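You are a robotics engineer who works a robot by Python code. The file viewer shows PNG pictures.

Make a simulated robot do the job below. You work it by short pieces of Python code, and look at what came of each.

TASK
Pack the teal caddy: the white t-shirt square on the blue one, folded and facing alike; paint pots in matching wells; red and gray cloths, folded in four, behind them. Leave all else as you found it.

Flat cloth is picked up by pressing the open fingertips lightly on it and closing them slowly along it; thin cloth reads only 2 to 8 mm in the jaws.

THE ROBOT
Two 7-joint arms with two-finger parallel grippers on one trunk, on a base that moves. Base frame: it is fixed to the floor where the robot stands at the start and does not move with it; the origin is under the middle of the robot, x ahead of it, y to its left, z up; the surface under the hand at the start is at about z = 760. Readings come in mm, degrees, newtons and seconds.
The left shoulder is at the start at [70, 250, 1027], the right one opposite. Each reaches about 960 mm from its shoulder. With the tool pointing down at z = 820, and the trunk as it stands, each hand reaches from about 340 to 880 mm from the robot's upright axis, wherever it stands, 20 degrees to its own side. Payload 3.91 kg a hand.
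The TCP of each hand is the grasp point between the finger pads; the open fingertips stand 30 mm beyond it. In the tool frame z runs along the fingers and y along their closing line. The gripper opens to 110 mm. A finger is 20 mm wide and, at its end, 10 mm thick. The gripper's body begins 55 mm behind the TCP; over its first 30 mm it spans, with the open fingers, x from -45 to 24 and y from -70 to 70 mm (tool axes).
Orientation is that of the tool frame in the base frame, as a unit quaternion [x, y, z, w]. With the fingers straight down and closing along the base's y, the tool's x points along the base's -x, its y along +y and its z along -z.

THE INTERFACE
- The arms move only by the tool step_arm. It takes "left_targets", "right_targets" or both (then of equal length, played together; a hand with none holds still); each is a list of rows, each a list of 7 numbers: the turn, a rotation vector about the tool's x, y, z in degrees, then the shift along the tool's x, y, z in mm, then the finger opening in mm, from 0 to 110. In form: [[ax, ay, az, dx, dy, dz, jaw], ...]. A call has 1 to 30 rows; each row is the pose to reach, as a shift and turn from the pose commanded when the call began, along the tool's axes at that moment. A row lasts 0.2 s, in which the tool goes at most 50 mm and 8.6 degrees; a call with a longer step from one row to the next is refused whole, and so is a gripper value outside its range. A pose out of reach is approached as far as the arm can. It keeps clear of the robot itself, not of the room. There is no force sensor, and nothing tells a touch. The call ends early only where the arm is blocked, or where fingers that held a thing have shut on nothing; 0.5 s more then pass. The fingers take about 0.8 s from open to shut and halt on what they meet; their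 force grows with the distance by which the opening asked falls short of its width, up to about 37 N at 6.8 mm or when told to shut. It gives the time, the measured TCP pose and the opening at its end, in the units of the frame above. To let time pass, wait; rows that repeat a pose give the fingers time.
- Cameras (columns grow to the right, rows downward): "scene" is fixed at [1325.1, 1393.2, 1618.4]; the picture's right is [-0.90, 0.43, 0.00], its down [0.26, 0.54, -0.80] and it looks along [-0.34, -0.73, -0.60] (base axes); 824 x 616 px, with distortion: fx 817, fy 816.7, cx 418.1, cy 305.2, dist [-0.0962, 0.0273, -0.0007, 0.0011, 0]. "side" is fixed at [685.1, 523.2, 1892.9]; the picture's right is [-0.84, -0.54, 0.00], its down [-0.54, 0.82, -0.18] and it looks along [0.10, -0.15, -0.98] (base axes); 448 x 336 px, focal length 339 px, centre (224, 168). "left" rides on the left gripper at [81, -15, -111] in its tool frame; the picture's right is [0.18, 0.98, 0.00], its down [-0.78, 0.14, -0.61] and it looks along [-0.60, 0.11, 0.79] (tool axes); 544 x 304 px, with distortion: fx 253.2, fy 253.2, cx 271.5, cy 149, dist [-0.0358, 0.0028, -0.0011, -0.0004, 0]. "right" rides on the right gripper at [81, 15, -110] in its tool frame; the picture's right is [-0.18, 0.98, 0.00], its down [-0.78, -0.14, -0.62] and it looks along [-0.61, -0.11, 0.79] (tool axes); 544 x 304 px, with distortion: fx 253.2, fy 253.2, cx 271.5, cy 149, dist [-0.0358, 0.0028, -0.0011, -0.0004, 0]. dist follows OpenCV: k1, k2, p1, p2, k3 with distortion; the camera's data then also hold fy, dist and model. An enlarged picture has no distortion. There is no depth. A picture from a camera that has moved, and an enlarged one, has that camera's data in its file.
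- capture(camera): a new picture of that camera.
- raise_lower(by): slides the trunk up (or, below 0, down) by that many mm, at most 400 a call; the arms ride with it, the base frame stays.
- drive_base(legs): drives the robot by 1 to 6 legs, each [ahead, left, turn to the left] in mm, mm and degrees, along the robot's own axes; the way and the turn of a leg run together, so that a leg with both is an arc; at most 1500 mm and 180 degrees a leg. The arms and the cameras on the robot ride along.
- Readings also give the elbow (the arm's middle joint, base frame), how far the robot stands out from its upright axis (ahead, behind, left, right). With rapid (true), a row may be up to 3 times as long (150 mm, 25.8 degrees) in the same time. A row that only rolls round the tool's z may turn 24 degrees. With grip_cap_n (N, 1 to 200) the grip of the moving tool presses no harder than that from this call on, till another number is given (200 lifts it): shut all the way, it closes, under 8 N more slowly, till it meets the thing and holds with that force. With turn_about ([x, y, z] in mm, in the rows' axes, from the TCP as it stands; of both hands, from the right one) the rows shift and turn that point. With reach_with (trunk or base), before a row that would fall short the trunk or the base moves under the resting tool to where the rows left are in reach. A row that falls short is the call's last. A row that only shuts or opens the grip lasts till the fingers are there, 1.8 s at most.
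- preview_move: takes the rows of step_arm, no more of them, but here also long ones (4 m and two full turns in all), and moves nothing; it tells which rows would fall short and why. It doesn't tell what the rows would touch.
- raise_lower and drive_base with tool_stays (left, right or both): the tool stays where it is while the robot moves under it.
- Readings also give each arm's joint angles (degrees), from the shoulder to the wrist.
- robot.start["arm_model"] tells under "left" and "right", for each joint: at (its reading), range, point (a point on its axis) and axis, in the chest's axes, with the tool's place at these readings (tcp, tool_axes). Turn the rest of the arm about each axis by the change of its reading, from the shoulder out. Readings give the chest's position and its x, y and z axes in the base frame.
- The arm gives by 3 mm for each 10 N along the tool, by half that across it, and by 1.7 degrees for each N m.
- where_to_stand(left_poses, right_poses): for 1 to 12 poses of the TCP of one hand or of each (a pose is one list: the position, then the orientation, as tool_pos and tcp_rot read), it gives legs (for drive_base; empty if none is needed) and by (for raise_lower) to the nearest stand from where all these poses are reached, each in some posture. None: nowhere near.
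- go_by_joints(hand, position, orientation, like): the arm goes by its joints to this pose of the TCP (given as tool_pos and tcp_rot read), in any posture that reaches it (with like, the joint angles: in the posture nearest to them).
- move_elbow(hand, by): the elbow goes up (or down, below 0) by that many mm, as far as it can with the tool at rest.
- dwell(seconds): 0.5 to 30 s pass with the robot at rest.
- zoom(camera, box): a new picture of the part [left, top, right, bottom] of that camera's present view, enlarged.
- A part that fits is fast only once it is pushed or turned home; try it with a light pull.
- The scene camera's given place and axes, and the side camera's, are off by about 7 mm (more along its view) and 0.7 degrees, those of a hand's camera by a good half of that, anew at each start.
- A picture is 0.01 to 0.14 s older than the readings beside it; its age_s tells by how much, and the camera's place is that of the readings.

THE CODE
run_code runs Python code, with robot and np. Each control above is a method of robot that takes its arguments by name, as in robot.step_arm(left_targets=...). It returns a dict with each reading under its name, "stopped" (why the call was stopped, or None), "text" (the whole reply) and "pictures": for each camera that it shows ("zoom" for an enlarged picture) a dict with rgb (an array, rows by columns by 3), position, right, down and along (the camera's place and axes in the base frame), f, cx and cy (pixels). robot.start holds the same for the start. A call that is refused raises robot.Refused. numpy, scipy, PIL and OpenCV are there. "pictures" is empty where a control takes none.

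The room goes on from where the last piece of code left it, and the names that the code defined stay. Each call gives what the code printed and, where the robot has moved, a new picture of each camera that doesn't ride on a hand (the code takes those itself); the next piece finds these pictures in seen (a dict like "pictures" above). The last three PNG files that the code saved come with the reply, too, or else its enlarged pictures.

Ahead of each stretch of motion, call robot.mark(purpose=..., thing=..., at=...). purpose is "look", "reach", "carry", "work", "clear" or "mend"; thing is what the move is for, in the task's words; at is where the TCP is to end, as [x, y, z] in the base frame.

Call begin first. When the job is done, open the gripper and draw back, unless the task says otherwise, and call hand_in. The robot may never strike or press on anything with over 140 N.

Request:
begin()

```text
The code runs in /workdir/runs/start0.
clock: 0.0
left_tool_pos: [437.3, 351.5, 962.7]
left_tcp_rot: [-0.002, 1.0, -0.001, 0.003]
left_grip_width: 110.0
left_joint angles: [121.3, 72.5, -103.6, 124.2, 106.4, -98.0, 51.9]
left_elbow: [190.8, 626.0, 1095.0]
right_tool_pos: [503.2, -1.4, 983.6]
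right_tcp_rot: [0.003, 1.0, 0.0, 0.001]
right_grip_width: 110.0
right_joint angles: [103.3, 19.5, -83.2, 101.9, -75.6, 98.1, -95.4]
right_elbow: [443.2, -365.1, 1118.1]
trunk travel left (down, up): [-462.0, 478.0]
robot x, y, heading: [0.5, 0.3, -0.2]
stands out: [550.0, 290.0, 700.0, 430.0]
chest position: [3.5, 1.3, 1026.9]
chest axes: [[1.0, 0.0, -0.0035], [0.0, 1.0, -0.0013], [0.0035, 0.0013, 1.0]]
at 0 s; pictures: scene, side
```

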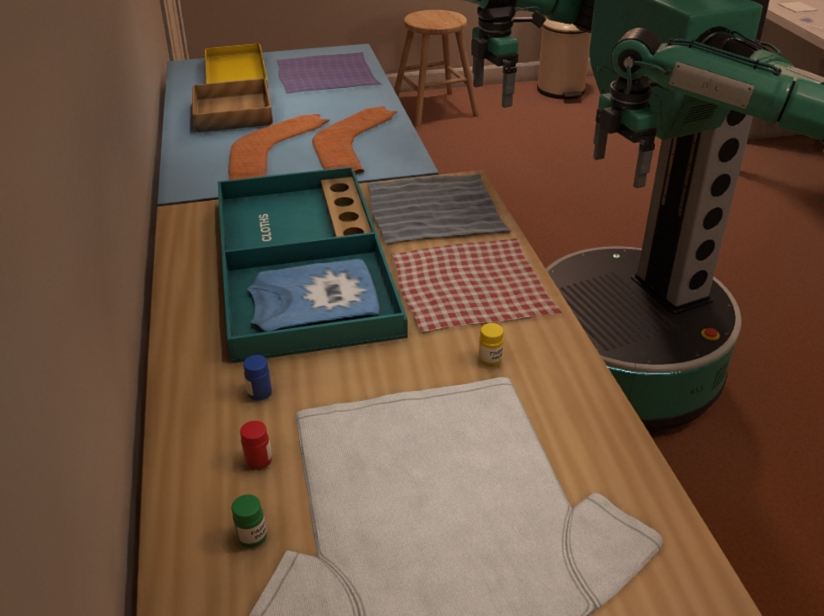

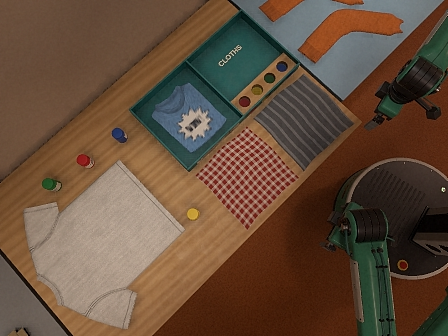

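```python
import numpy as np, cv2, pickle
from PIL import Image
print(robot.start.keys())
for k,v in robot.start['pictures'].items():
    print(k,{a:b for a,b in v.items() if a!='rgb'})
print(robot.start['arm_model'])
z1=robot.zoom(camera='side',box=[120,0,310,175])
z2=robot.zoom(camera='side',box=[0,140,220,336])
z3=robot.zoom(camera='scene',box=[200,150,440,370])
print(z1['text'])
print({a:b for a,b in z1['pictures']['zoom'].items() if a!='rgb'})
```

```text
dict_keys(['stopped', 'text', 'clock', 'left_tool_pos', 'left_tcp_rot', 'left_grip_width', 'left_joint angles', 'left_elbow', 'right_tool_pos', 'right_tcp_rot', 'right_grip_width', 'right_joint angles', 'right_elbow', 'trunk travel left (down, up)', 'robot x, y, heading', 'stands out', 'chest position', 'chest axes', 'pictures', 'arm_model'])
scene {'position': array([1325.1, 1393.2, 1618.4]), 'right': array([-0.9031,  0.4294,  0.    ]), 'down': array([ 0.2556,  0.5376, -0.8036]), 'along': array([-0.345 , -0.7257, -0.5952]), 'f': 817.0, 'cx': 418.1, 'cy': 305.2, 'fy': 816.7, 'dist': array([-0.0962,  0.0273, -0.0007,  0.0011,  0.    ]), 'model': 'radial', 'age_s': 0.029}
right {'position': array([ 421.9,   13.9, 1094.4]), 'right': array([0.1849, 0.9828, 0.0016]), 'down': array([ 0.7734, -0.1466,  0.6167]), 'along': array([ 0.6064, -0.1128, -0.7872]), 'f': 253.2, 'cx': 271.5, 'cy': 149.0, 'fy': 253.2, 'dist': array([-0.0358,  0.0028, -0.0011, -0.0004,  0.    ]), 'model': 'radial', 'age_s': 0.024}
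left {'position': array([ 356. ,  335.3, 1072.1]), 'right': array([-1.818e-01,  9.833e-01, -7.000e-04]), 'down': array([0.7715, 0.1431, 0.6199]), 'along': array([ 0.6098,  0.1122, -0.7847]), 'f': 253.2, 'cx': 271.5, 'cy': 149.0, 'fy': 253.2, 'dist': array([-0.0358,  0.0028, -0.0011, -0.0004,  0.    ]), 'model': 'radial', 'age_s': 0.024}
side {'position': array([ 685.1,  523.2, 1892.9]), 'right': array([-0.8387, -0.5446,  0.    ]), 'down': array([-0.5354,  0.8245, -0.183 ]), 'along': array([ 0.0997, -0.1535, -0.9831]), 'f': 338.9, 'cx': 224.0, 'cy': 168.0, 'age_s': 0.017}
{'left': {'at': [121.32, 72.47, -103.57, 124.15, 106.45, -98.0, 51.93], 'range': [[-66.0, 170.0], [-23.0, 147.0], [-147.0, 147.0], [2.0, 144.0], [-164.0, 164.0], [-115.0, 115.0], [-172.0, 172.0]], 'point': [[66.4, 173.0, 0.8], [66.4, 248.6, 0.9], [97.2, 363.0, 19.9], [187.4, 624.1, 70.1], [274.3, 544.5, 93.2], [428.1, 348.8, 129.9], [428.8, 348.9, 74.9]], 'axis': [[0.0, -1.0, -0.0013], [-0.5228, -0.0011, 0.8525], [-0.2568, -0.9533, -0.1587], [0.3175, 0.0719, -0.9455], [-0.6113, 0.7778, -0.1461], [-0.7852, -0.6192, -0.0113], [-0.0131, -0.0015, 0.9999]], 'slides': [False, False, False, False, False, False, False], 'tcp': [430.6, 349.1, -60.0], 'tool_axes': [[-0.9999, -0.0032, -0.0131], [-0.0033, 1.0, 0.0015], [0.0131, 0.0015, -0.9999]]}, 'right': {'at': [103.31, 19.49, -83.16, 101.93, -75.57, 98.13, -95.36], 'range': [[-66.0, 170.0], [-23.0, 147.0], [-147.0, 147.0], [2.0, 144.0], [-164.0, 164.0], [-115.0, 115.0], [-172.0, 172.0]], 'point': [[66.4, -175.8, 0.3], [66.4, -251.4, 0.2], [176.4, -291.4, 26.6], [439.0, -366.2, 92.0], [469.8, -252.3, 114.3], [494.5, -4.6, 150.7], [495.0, -4.4, 95.7]], 'axis': [[0.0, -1.0, -0.0013], [0.2336, 0.0013, -0.9723], [0.9166, -0.3339, 0.2198], [-0.2705, -0.1135, 0.956], [0.0984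, 0.9846, 0.1448], [-0.9949, 0.1007, -0.009], [0.0093, 0.0025, -1.0]], 'slides': [False, False, False, False, False, False, False], 'tcp': [496.3, -4.1, -39.3], 'tool_axes': [[-0.9999, 0.0073, -0.0093], [0.0073, 1.0, 0.0026], [0.0093, 0.0025, -1.0]]}}
1.92 times; it has an f, cx and cy of its own
{'position': array([ 685.1,  523.2, 1892.9]), 'right': array([-0.8387, -0.5446,  0.    ]), 'down': array([-0.5354,  0.8245, -0.183 ]), 'along': array([ 0.0997, -0.1535, -0.9831]), 'f': 650.6, 'cx': 241.3, 'cy': 322.6, 'age_s': 0.017}
at 0 s; pictures: 002_zoom.png, 003_zoom.png, 004_zoom.png
```

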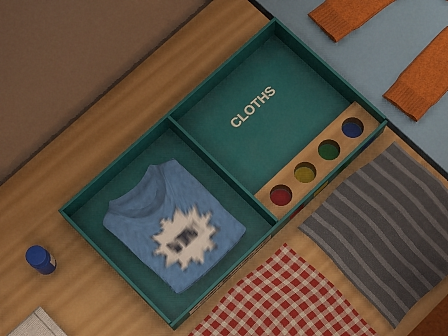

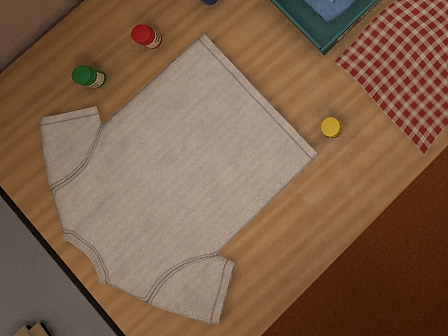

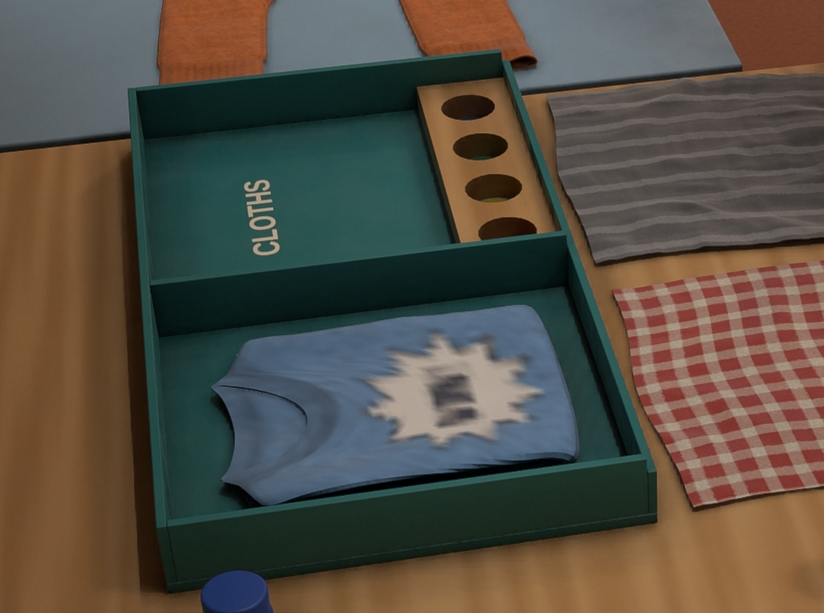

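```python
import numpy as np, cv2
from PIL import Image
from scipy.spatial.transform import Rotation as Rot
def proj(p,P):
    P=np.asarray(P,float); d=P-p['position']
    x=d@p['right']; y=d@p['down']; z=d@p['along']
    u=x/z; v=y/z
    if p.get('dist') is not None:
        k1,k2,p1,p2,k3=p['dist']; r2=u*u+v*v
        s=1+k1*r2+k2*r2*r2+k3*r2**3
        u,v=u*s+2*p1*u*v+p2*(r2+2*u*u), v*s+p1*(r2+2*v*v)+2*p2*u*v
    return np.stack([p['cx']+p['f']*u,p['cy']+p.get('fy',p['f'])*v],-1)
def ray(p,uv):
    u=(uv[0]-p['cx'])/p['f']; v=(uv[1]-p['cy'])/p.get('fy',p['f'])
    if p.get('dist') is not None:
        u,v=cv2.undistortPoints(np.array([[[u,v]]],float),np.eye(3),np.array(p['dist'],float))[0,0]
    d=p['along']+u*p['right']+v*p['down']
    return d/np.linalg.norm(d)
def hit(p,uv,z=760):
    d=ray(p,uv); return p['position']+d*(z-p['position'][2])/d[2]
def tri(*obs):
    A=np.zeros((3,3));b=np.zeros(3)
    for p,uv in obs:
        d=ray(p,uv);M=np.eye(3)-np.outer(d,d);A+=M;b+=M@p['position']
    X=np.linalg.solve(A,b)
    return X.round(1),[np.round(proj(p,X)-np.array(uv),1) for p,uv in obs]
def ortho(p,xr,yr,z=760,s=1.0,grid=50,name=None):
    # image: up=+x, left=+y
    xs=np.arange(xr[1],xr[0],-1/s); ys=np.arange(yr[1],yr[0],-1/s)
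    Y,X=np.meshgrid(ys,xs)
    P=np.stack([X,Y,np.full_like(X,z)],-1)
    uv=proj(p,P).astype(np.float32)
    dd=(P-p['position']); zz=dd@p['along']
    bad=(zz<=0)|(np.hypot(dd@p['right'],dd@p['down'])/np.abs(zz)>1.5)
    uv[bad]=-100
    im=cv2.remap(np.ascontiguousarray(p['rgb']),uv[...,0],uv[...,1],cv2.INTER_CUBIC)
    if grid:
        ov=im.copy()
        for x in range(int(np.ceil(xr[0]/grid)*grid),int(xr[1]),grid):
            r=int(round((xr[1]-x)*s)); cv2.line(ov,(0,r),(im.shape[1],r),(0,255,255),1)
        for y in range(int(np.ceil(yr[0]/grid)*grid),int(yr[1]),grid):
            c=int(round((yr[1]-y)*s)); cv2.line(ov,(c,0),(c,im.shape[0]),(0,255,255),1)
        im=cv2.addWeighted(im,0.78,ov,0.22,0)
        for x in range(int(np.ceil(xr[0]/grid)*grid),int(xr[1]),grid):
            r=int(round((xr[1]-x)*s)); cv2.putText(im,str(x),(0,r+4),0,0.38,(255,255,0),1)
        for y in range(int(np.ceil(yr[0]/grid)*grid),int(yr[1]),grid):
            c=int(round((yr[1]-y)*s)); cv2.putText(im,str(y),(c-12,12),0,0.38,(255,255,0),1)
    if name: Image.fromarray(im).save(name)
    return im
def save(p,name,k=1):
    im=p['rgb'] if isinstance(p,dict) else p
    if k!=1: im=cv2.resize(im,None,fx=k,fy=k,interpolation=cv2.INTER_CUBIC)
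    Image.fromarray(im).save(name)
S0=robot.start['pictures']
ortho(S0['side'],(350,1150),(-300,1200),s=1.0,name='a.png')
ortho(S0['scene'],(350,1150),(-300,1200),s=1.0,name='b.png')
save(np.vstack([S0['left']['rgb'],S0['right']['rgb']]),'c.png',2)
```

```text
at 0 s; pictures: a.png, b.png, c.png
```

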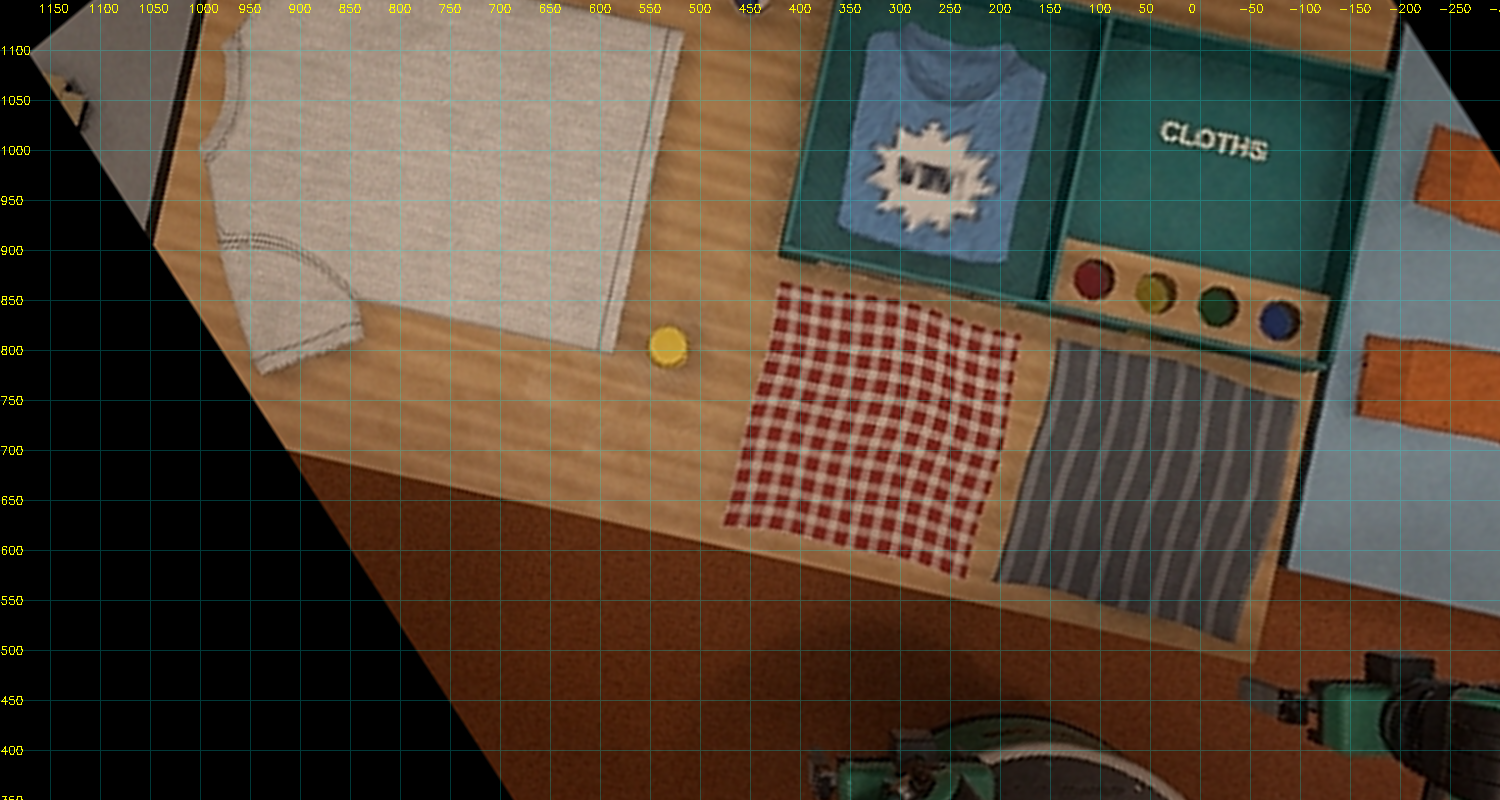

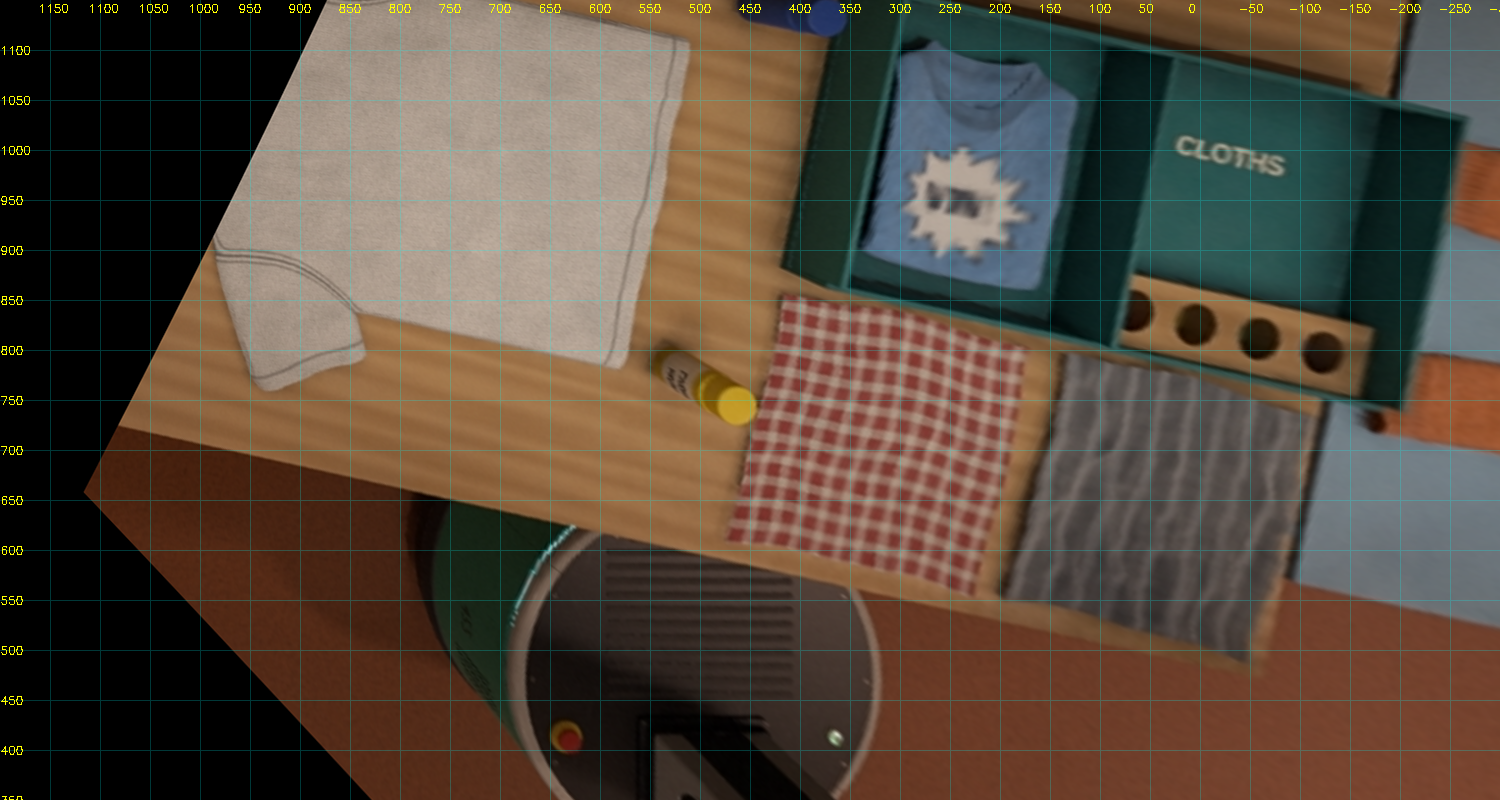

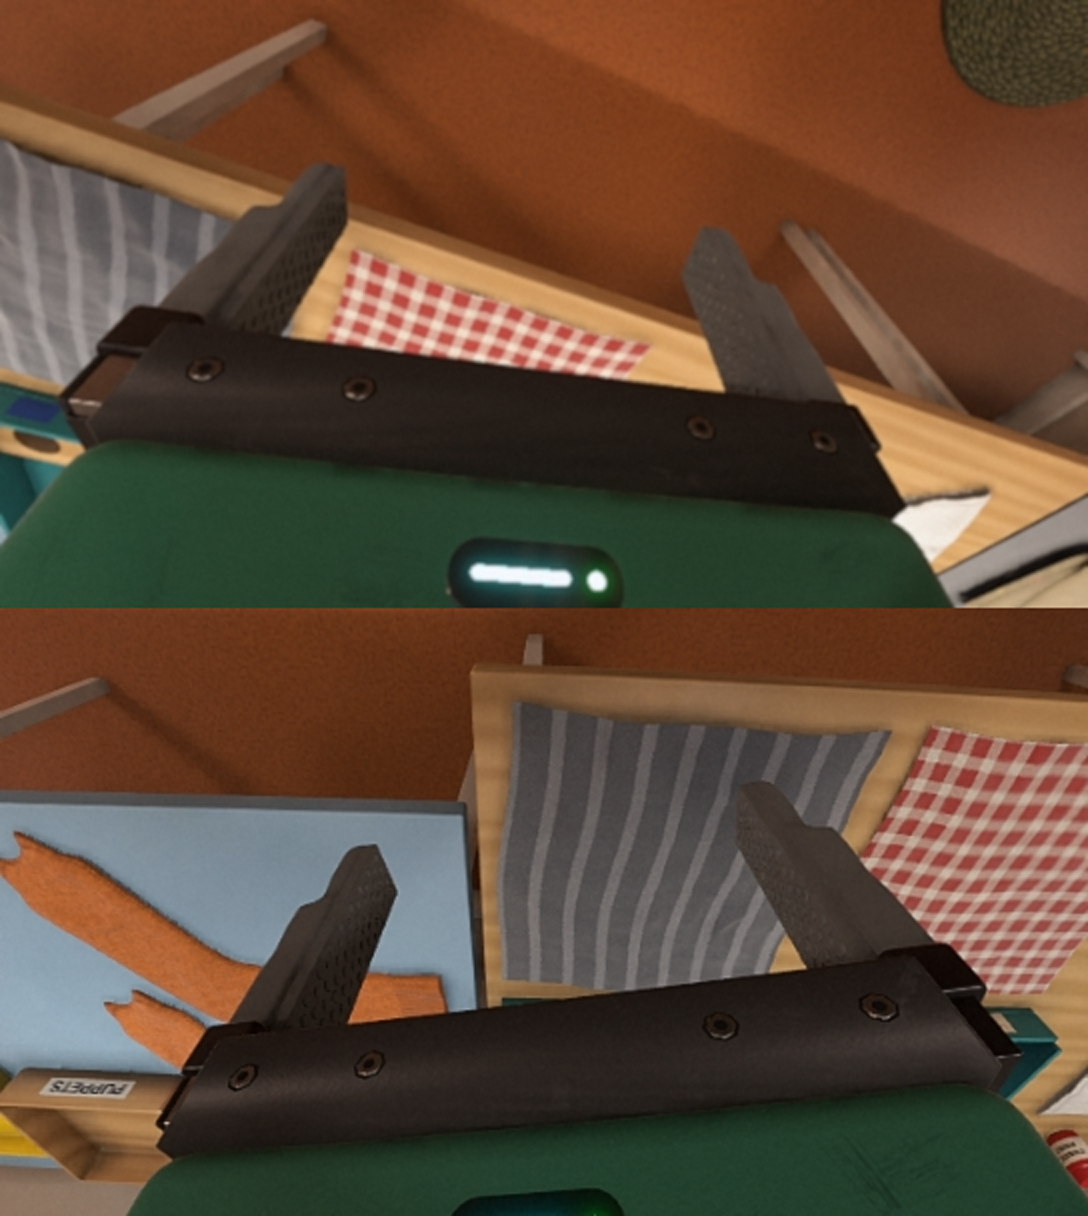

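```python
TH=np.radians(-12.3)
RT=np.array([[np.cos(TH),-np.sin(TH),0],[np.sin(TH),np.cos(TH),0],[0,0,1]])  # table->base
def T2B(p): return np.asarray(p,float)@RT.T
def B2T(p): return np.asarray(p,float)@RT
def tcam(p):
    q=dict(p)
    for k in ['position','right','down','along']: q[k]=B2T(p[k])
    return q
def zoom(cam,box):
    return tcam(robot.zoom(camera=cam,box=[int(b) for b in box])['pictures']['zoom'])
def cap(cam):
    return tcam(robot.capture(camera=cam)['pictures'][cam])
def mosaic(cam,xr,yr,z=760,s=1.5,grid=50,name=None,n=(2,2),fix=None):
    base=cap(cam); H,W=base['rgb'].shape[:2]
    if fix: base=fix(base)
    xs=np.linspace(xr[1],xr[0],n[0]+1).round(); ys=np.linspace(yr[1],yr[0],n[1]+1).round()
    full=ortho(base,xr,yr,z,s,0)
    for i in range(n[0]):
        for j in range(n[1]):
            C=np.array([[x,y,z] for x in xs[i:i+2] for y in ys[j:j+2]])
            uv=proj(base,C); lo=uv.min(0)-4; hi=uv.max(0)+4
            c=(lo+hi)/2; w=max(hi[0]-lo[0],(hi[1]-lo[1])*W/H); h=w*H/W
            if w>W*0.9: continue
            c[0]=np.clip(c[0],w/2,W-w/2); c[1]=np.clip(c[1],h/2,H-h/2)
            p=zoom(cam,[c[0]-w/2,c[1]-h/2,c[0]+w/2,c[1]+h/2])
            if fix: p=fix(p)
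            im=ortho(p,xr,yr,z,s,0)
            r0,r1=int((xr[1]-xs[i])*s),int((xr[1]-xs[i+1])*s); c0,c1=int((yr[1]-ys[j])*s),int((yr[1]-ys[j+1])*s)
            full[r0:r1,c0:c1]=im[r0:r1,c0:c1]
    full=addgrid(full,xr,yr,s,grid)
    if name: Image.fromarray(full).save(name)
    return full
def addgrid(im,xr,yr,s,grid):
    if not grid: return im
    ov=im.copy()
    for x in range(int(np.ceil(xr[0]/grid)*grid),int(xr[1]),grid):
        r=int(round((xr[1]-x)*s)); cv2.line(ov,(0,r),(im.shape[1],r),(0,255,255),1)
    for y in range(int(np.ceil(yr[0]/grid)*grid),int(yr[1]),grid):
        c=int(round((yr[1]-y)*s)); cv2.line(ov,(c,0),(c,im.shape[0]),(0,255,255),1)
    im=cv2.addWeighted(im,0.8,ov,0.2,0)
    for x in range(int(np.ceil(xr[0]/grid)*grid),int(xr[1]),grid):
        r=int(round((xr[1]-x)*s)); cv2.putText(im,str(x),(0,r+4),0,0.4,(255,255,0),1)
    for y in range(int(np.ceil(yr[0]/grid)*grid),int(yr[1]),grid):
        c=int(round((yr[1]-y)*s)); cv2.putText(im,str(y),(c-12,12),0,0.4,(255,255,0),1)
    return im
m=mosaic('side',(450,1150),(600,1300),s=1.5,name='a.png',n=(3,3))
m=mosaic('side',(450,1150),(0,700),s=1.5,name='b.png',n=(3,3))
m=mosaic('scene',(450,1150),(600,1300),s=1.5,name='c.png',n=(3,3))
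```

```text
at 0 s; pictures: a.png, b.png, c.png
```

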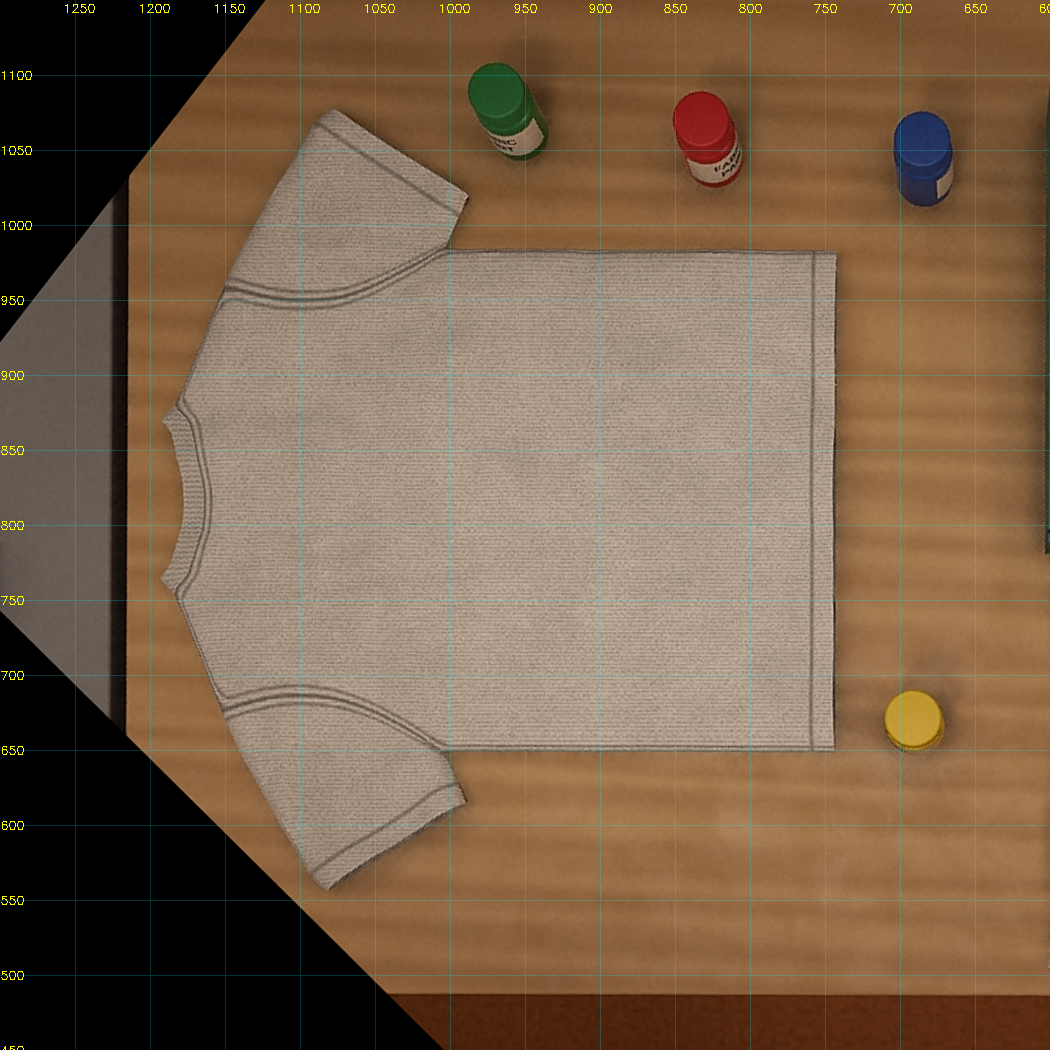

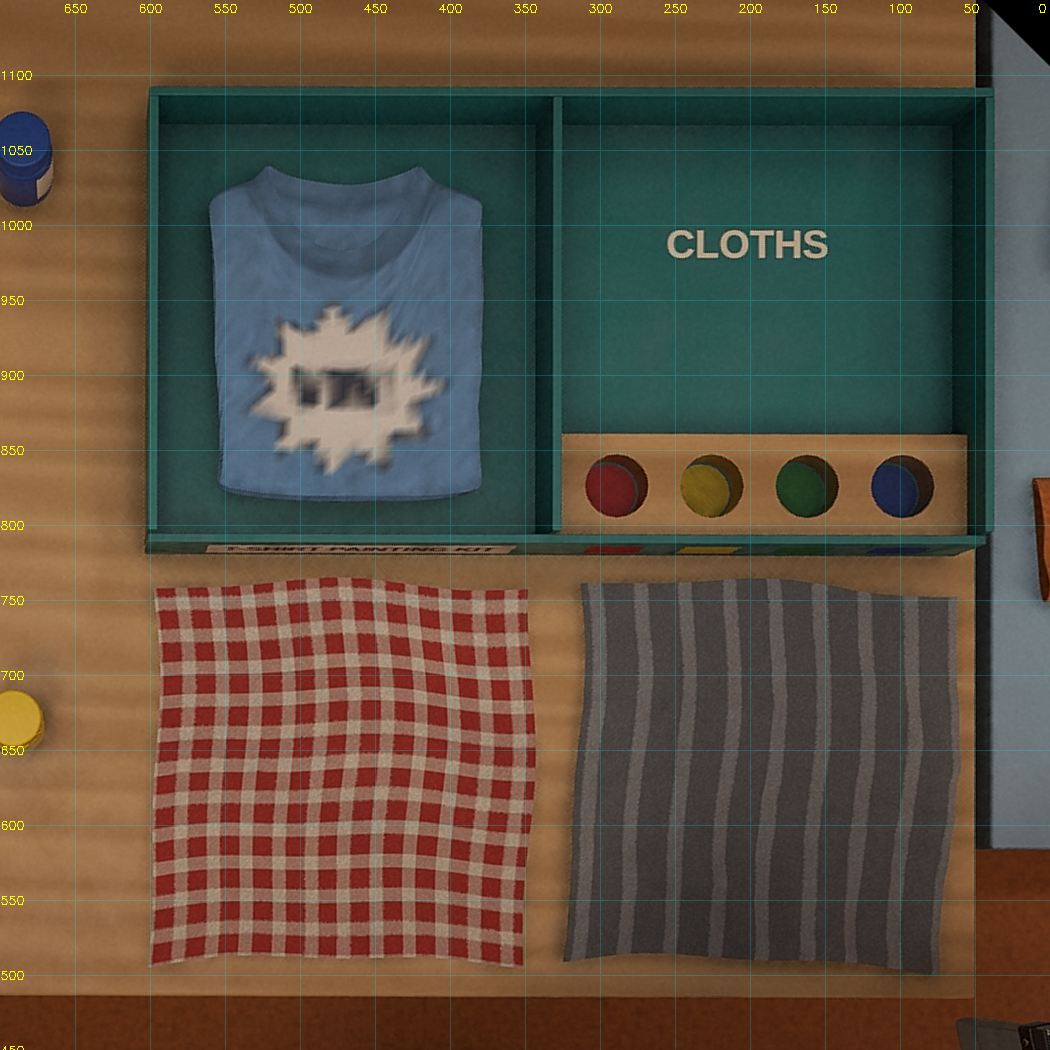

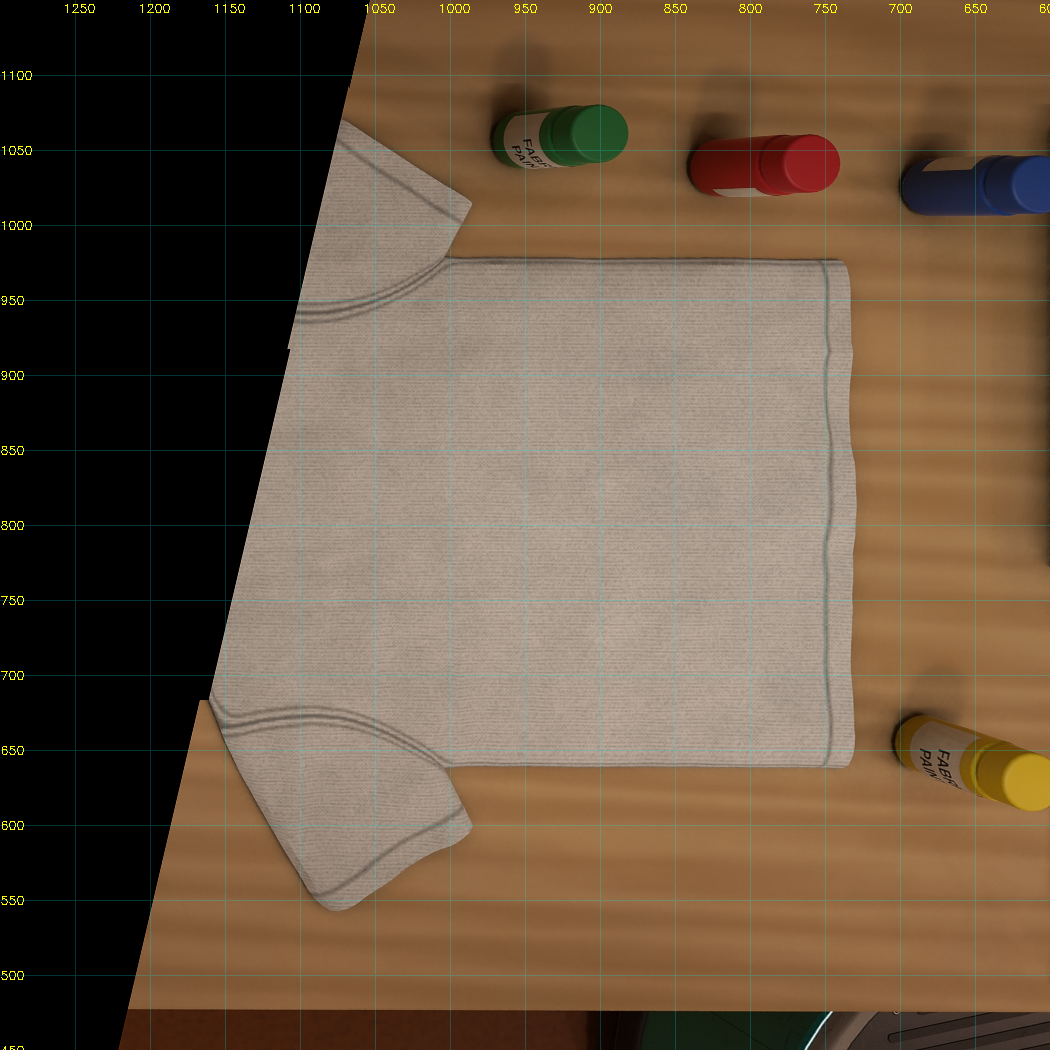

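```python
L0=tcam(S0['left']);R0=tcam(S0['right'])
print('feet',hit(L0,(160,14),0),hit(L0,(395,114),0),hit(L0,(143,36),0),hit(R0,(267,14),0),hit(R0,(52,38),0),hit(R0,(538,33),0))
m=mosaic('scene',(450,1150),(0,700),s=1.5,name='a.png',n=(3,3))
pl=zoom('left',[272,0,544,152]); save(pl,'b.png',2)
ortho(R0,(450,850),(0,700),s=1.5,name='c.png');
```

```text
feet [615.02409091  80.58891065   0.        ] [ 621.61220154 1204.66363173    0.        ] [723.39383615  28.02870158   0.        ] [5.98975387e+02 9.32752579e+01 2.27373675e-13] [ 703.55427129 -804.24658515    0.        ] [ 620.28751998 1229.65376945    0.        ]
at 0 s; pictures: a.png, b.png, c.png
```

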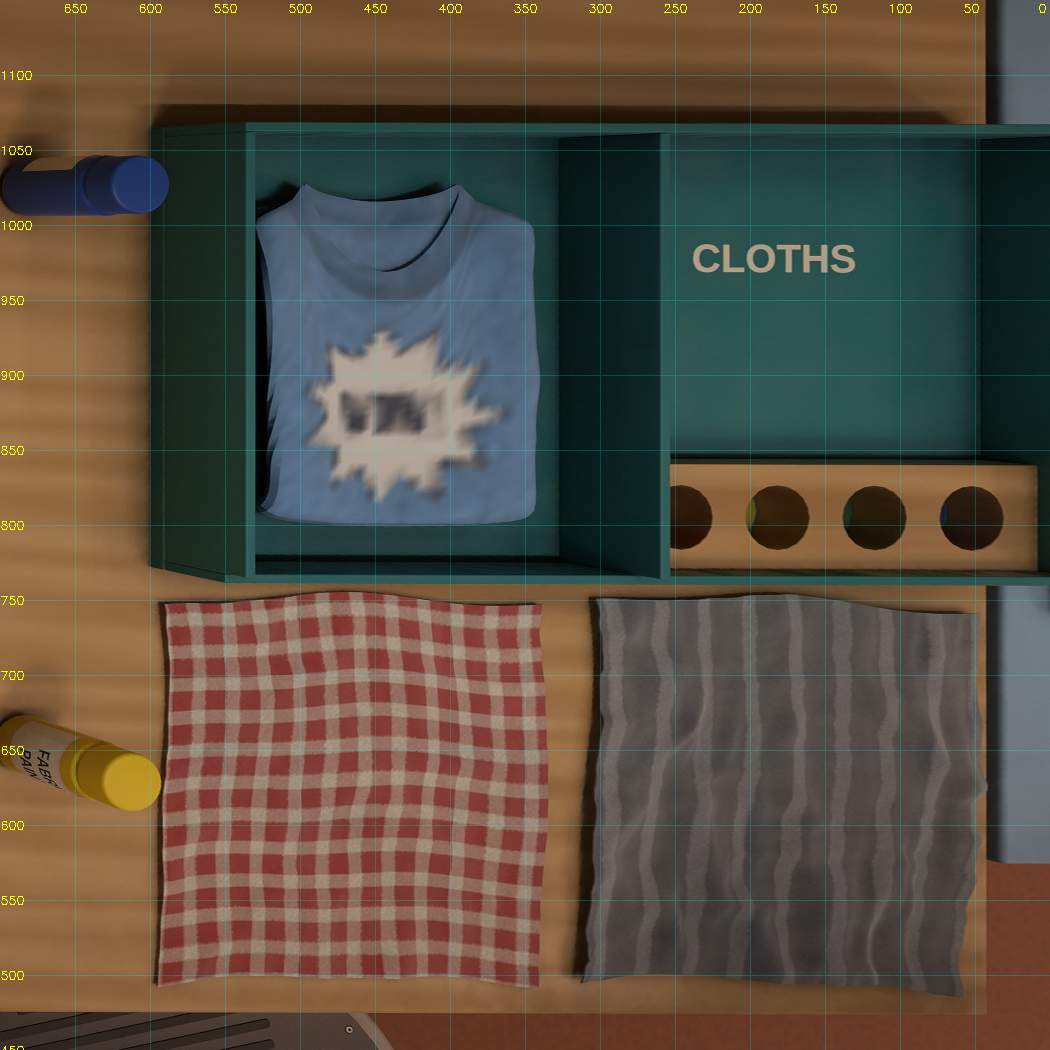

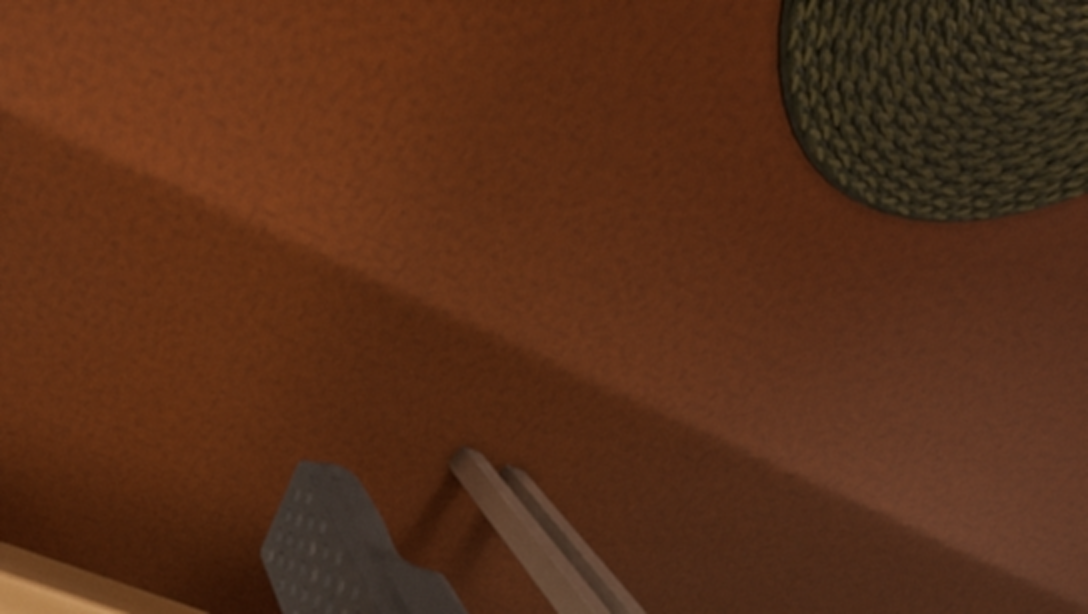

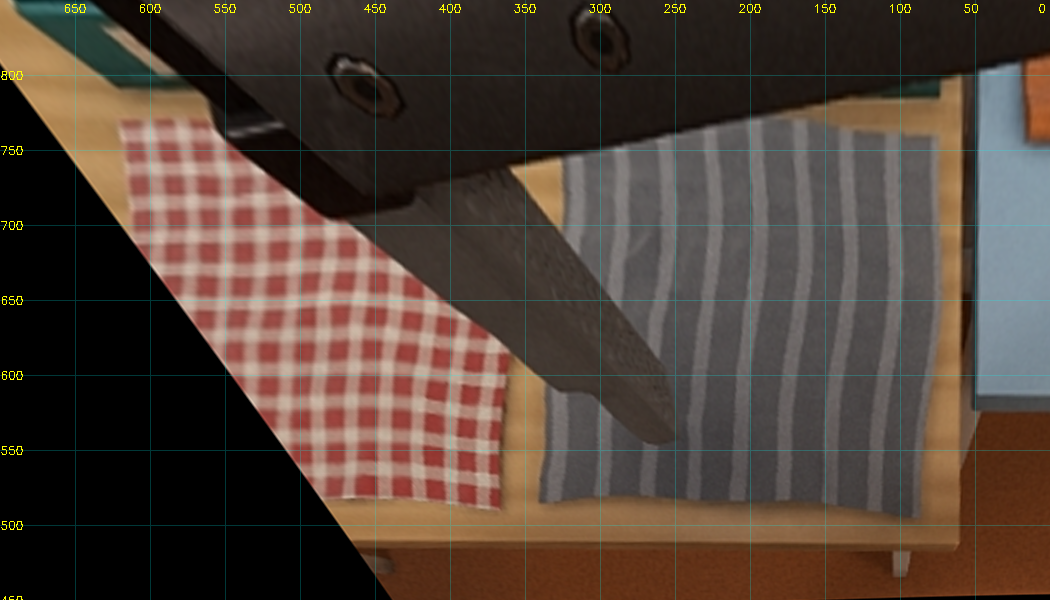

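```python
print('rug',hit(L0,(470,5),0),hit(L0,(510,53),0),hit(L0,(543,48),0),hit(L0,(510,53),200))
ortho(L0,(450,850),(0,700),s=1.5,name='a.png');
ST=dict(robot.start)
def pose(h,r=None):
    r=r or ST
    return B2T(r[h+'_tool_pos']), RT.T@Rot.from_quat(r[h+'_tcp_rot']).as_matrix()
def tips(h,r=None):
    r=r or ST
    p,R=pose(h,r); w=r[h+'_grip_width']/2
    return [p+R@np.array([0,s*(w+4),30]) for s in (-1,1)]
def markpts(p,pts,k=1):
    im=cv2.resize(p['rgb'],None,fx=k,fy=k,interpolation=cv2.INTER_CUBIC).copy()
    for P in pts:
        u=(proj(p,P)+0.5)*k-0.5
        if np.all(np.abs(u)<1e4): cv2.drawMarker(im,(int(round(u[0])),int(round(u[1]))),(255,0,255),cv2.MARKER_CROSS,10,1)
    return im
zs=zoom('scene',[450,30,690,210]); zd=zoom('side',[300,100,448,260])
tp=tips('left')+tips('right')
save(markpts(zs,tp,1),'b.png'); save(markpts(zd,tp,2),'c.png')
print(tp,[proj(zs,t) for t in tp],[proj(zd,t)*2 for t in tp])
```

```text
rug [ 121.31044451 1157.88308207    0.        ] [ 182.34672218 1468.57524905    0.        ] [ 107.51511073 1584.25439481    0.        ] [ 199.8921776  1269.87493184  200.        ]
[array([365.36943763, 378.97489426, 932.81930633]), array([339.7716361 , 494.16472103, 932.58189365]), array([504.22893197,  48.12156912, 953.599706  ]), array([479.78354021, 163.56169568, 953.600414  ])] [array([487.84259804, 450.35164531]), array([619.64697979, 541.98803217]), array([ 85.11888763, 215.68430134]), array([176.74715963, 282.84917578])] [array([451.885962  , 461.34849102]), array([364.35231234, 612.98373937]), array([628.47810027, -17.30858001]), array([546.41999193, 118.29434762])]
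at 0 s; pictures: a.png, b.png, c.png
```

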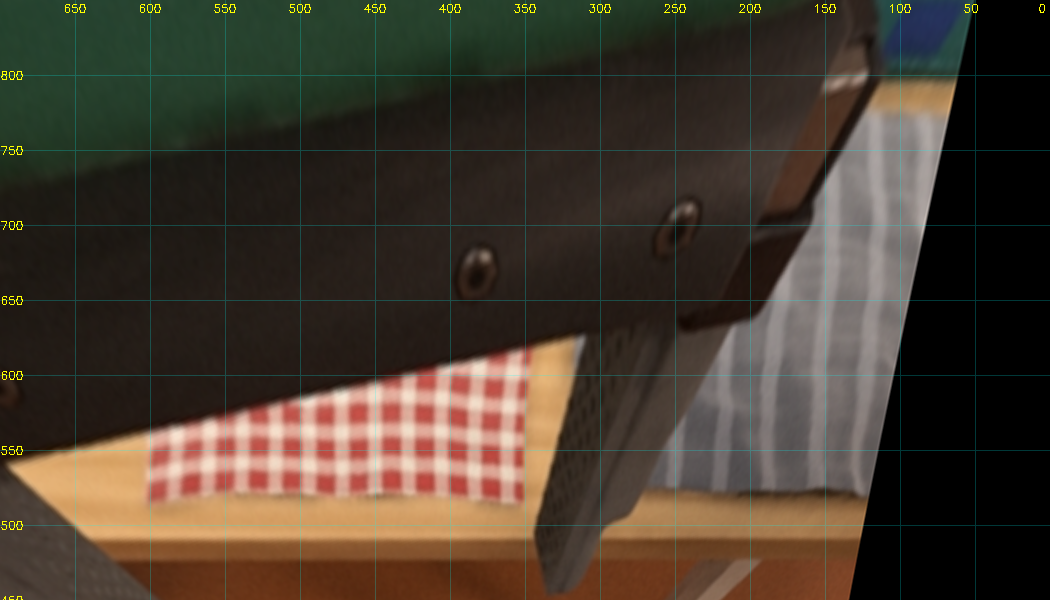

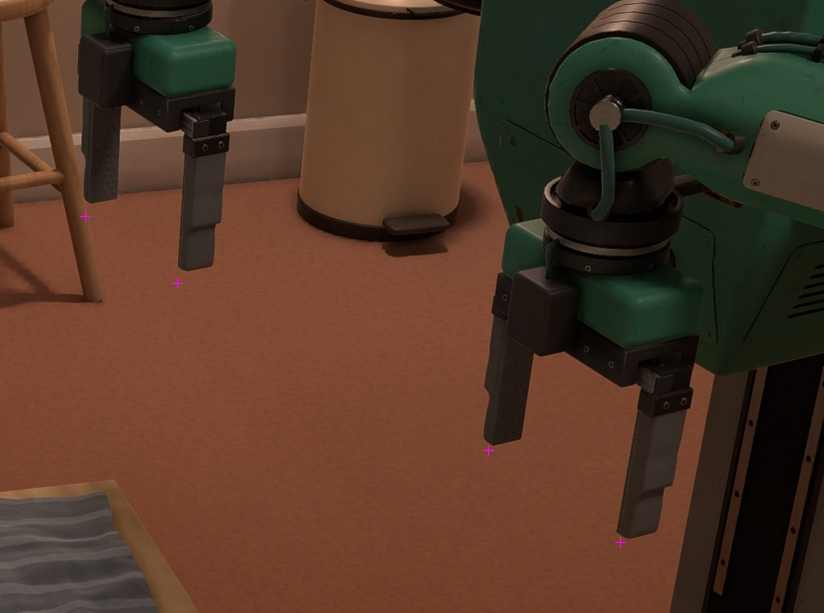

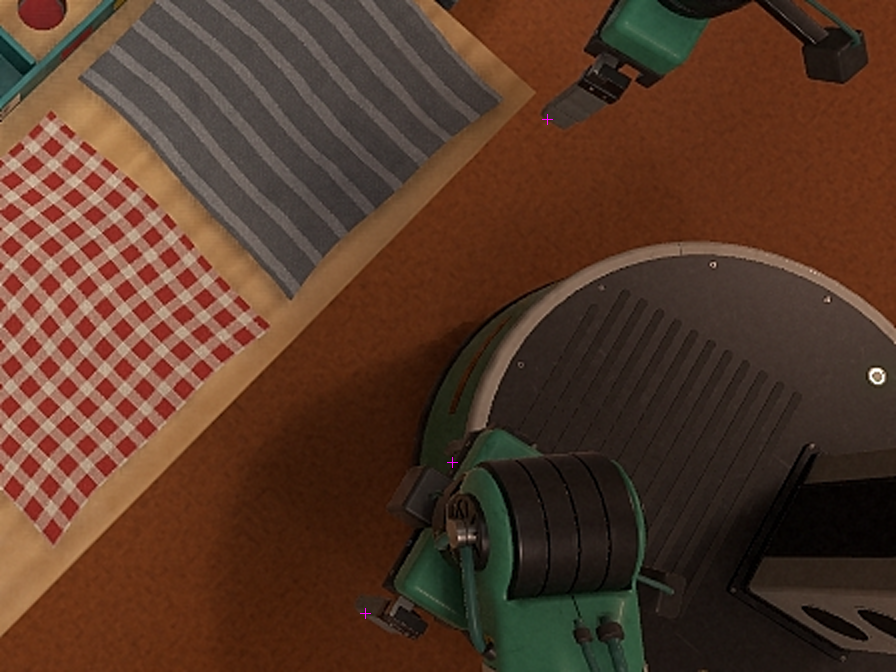

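```python
pl=zoom('left',[440,0,544,58]); save(pl,'a.png',2)
a=ortho(tcam(S0['left']),(-400,900),(300,1900),z=0,s=0.6,grid=100)
b=ortho(tcam(S0['side']),(-400,900),(300,1900),z=0,s=0.6,grid=100)
save(a,'b.png');save(b,'c.png')
```

```text
at 0 s; pictures: a.png, b.png, c.png
```

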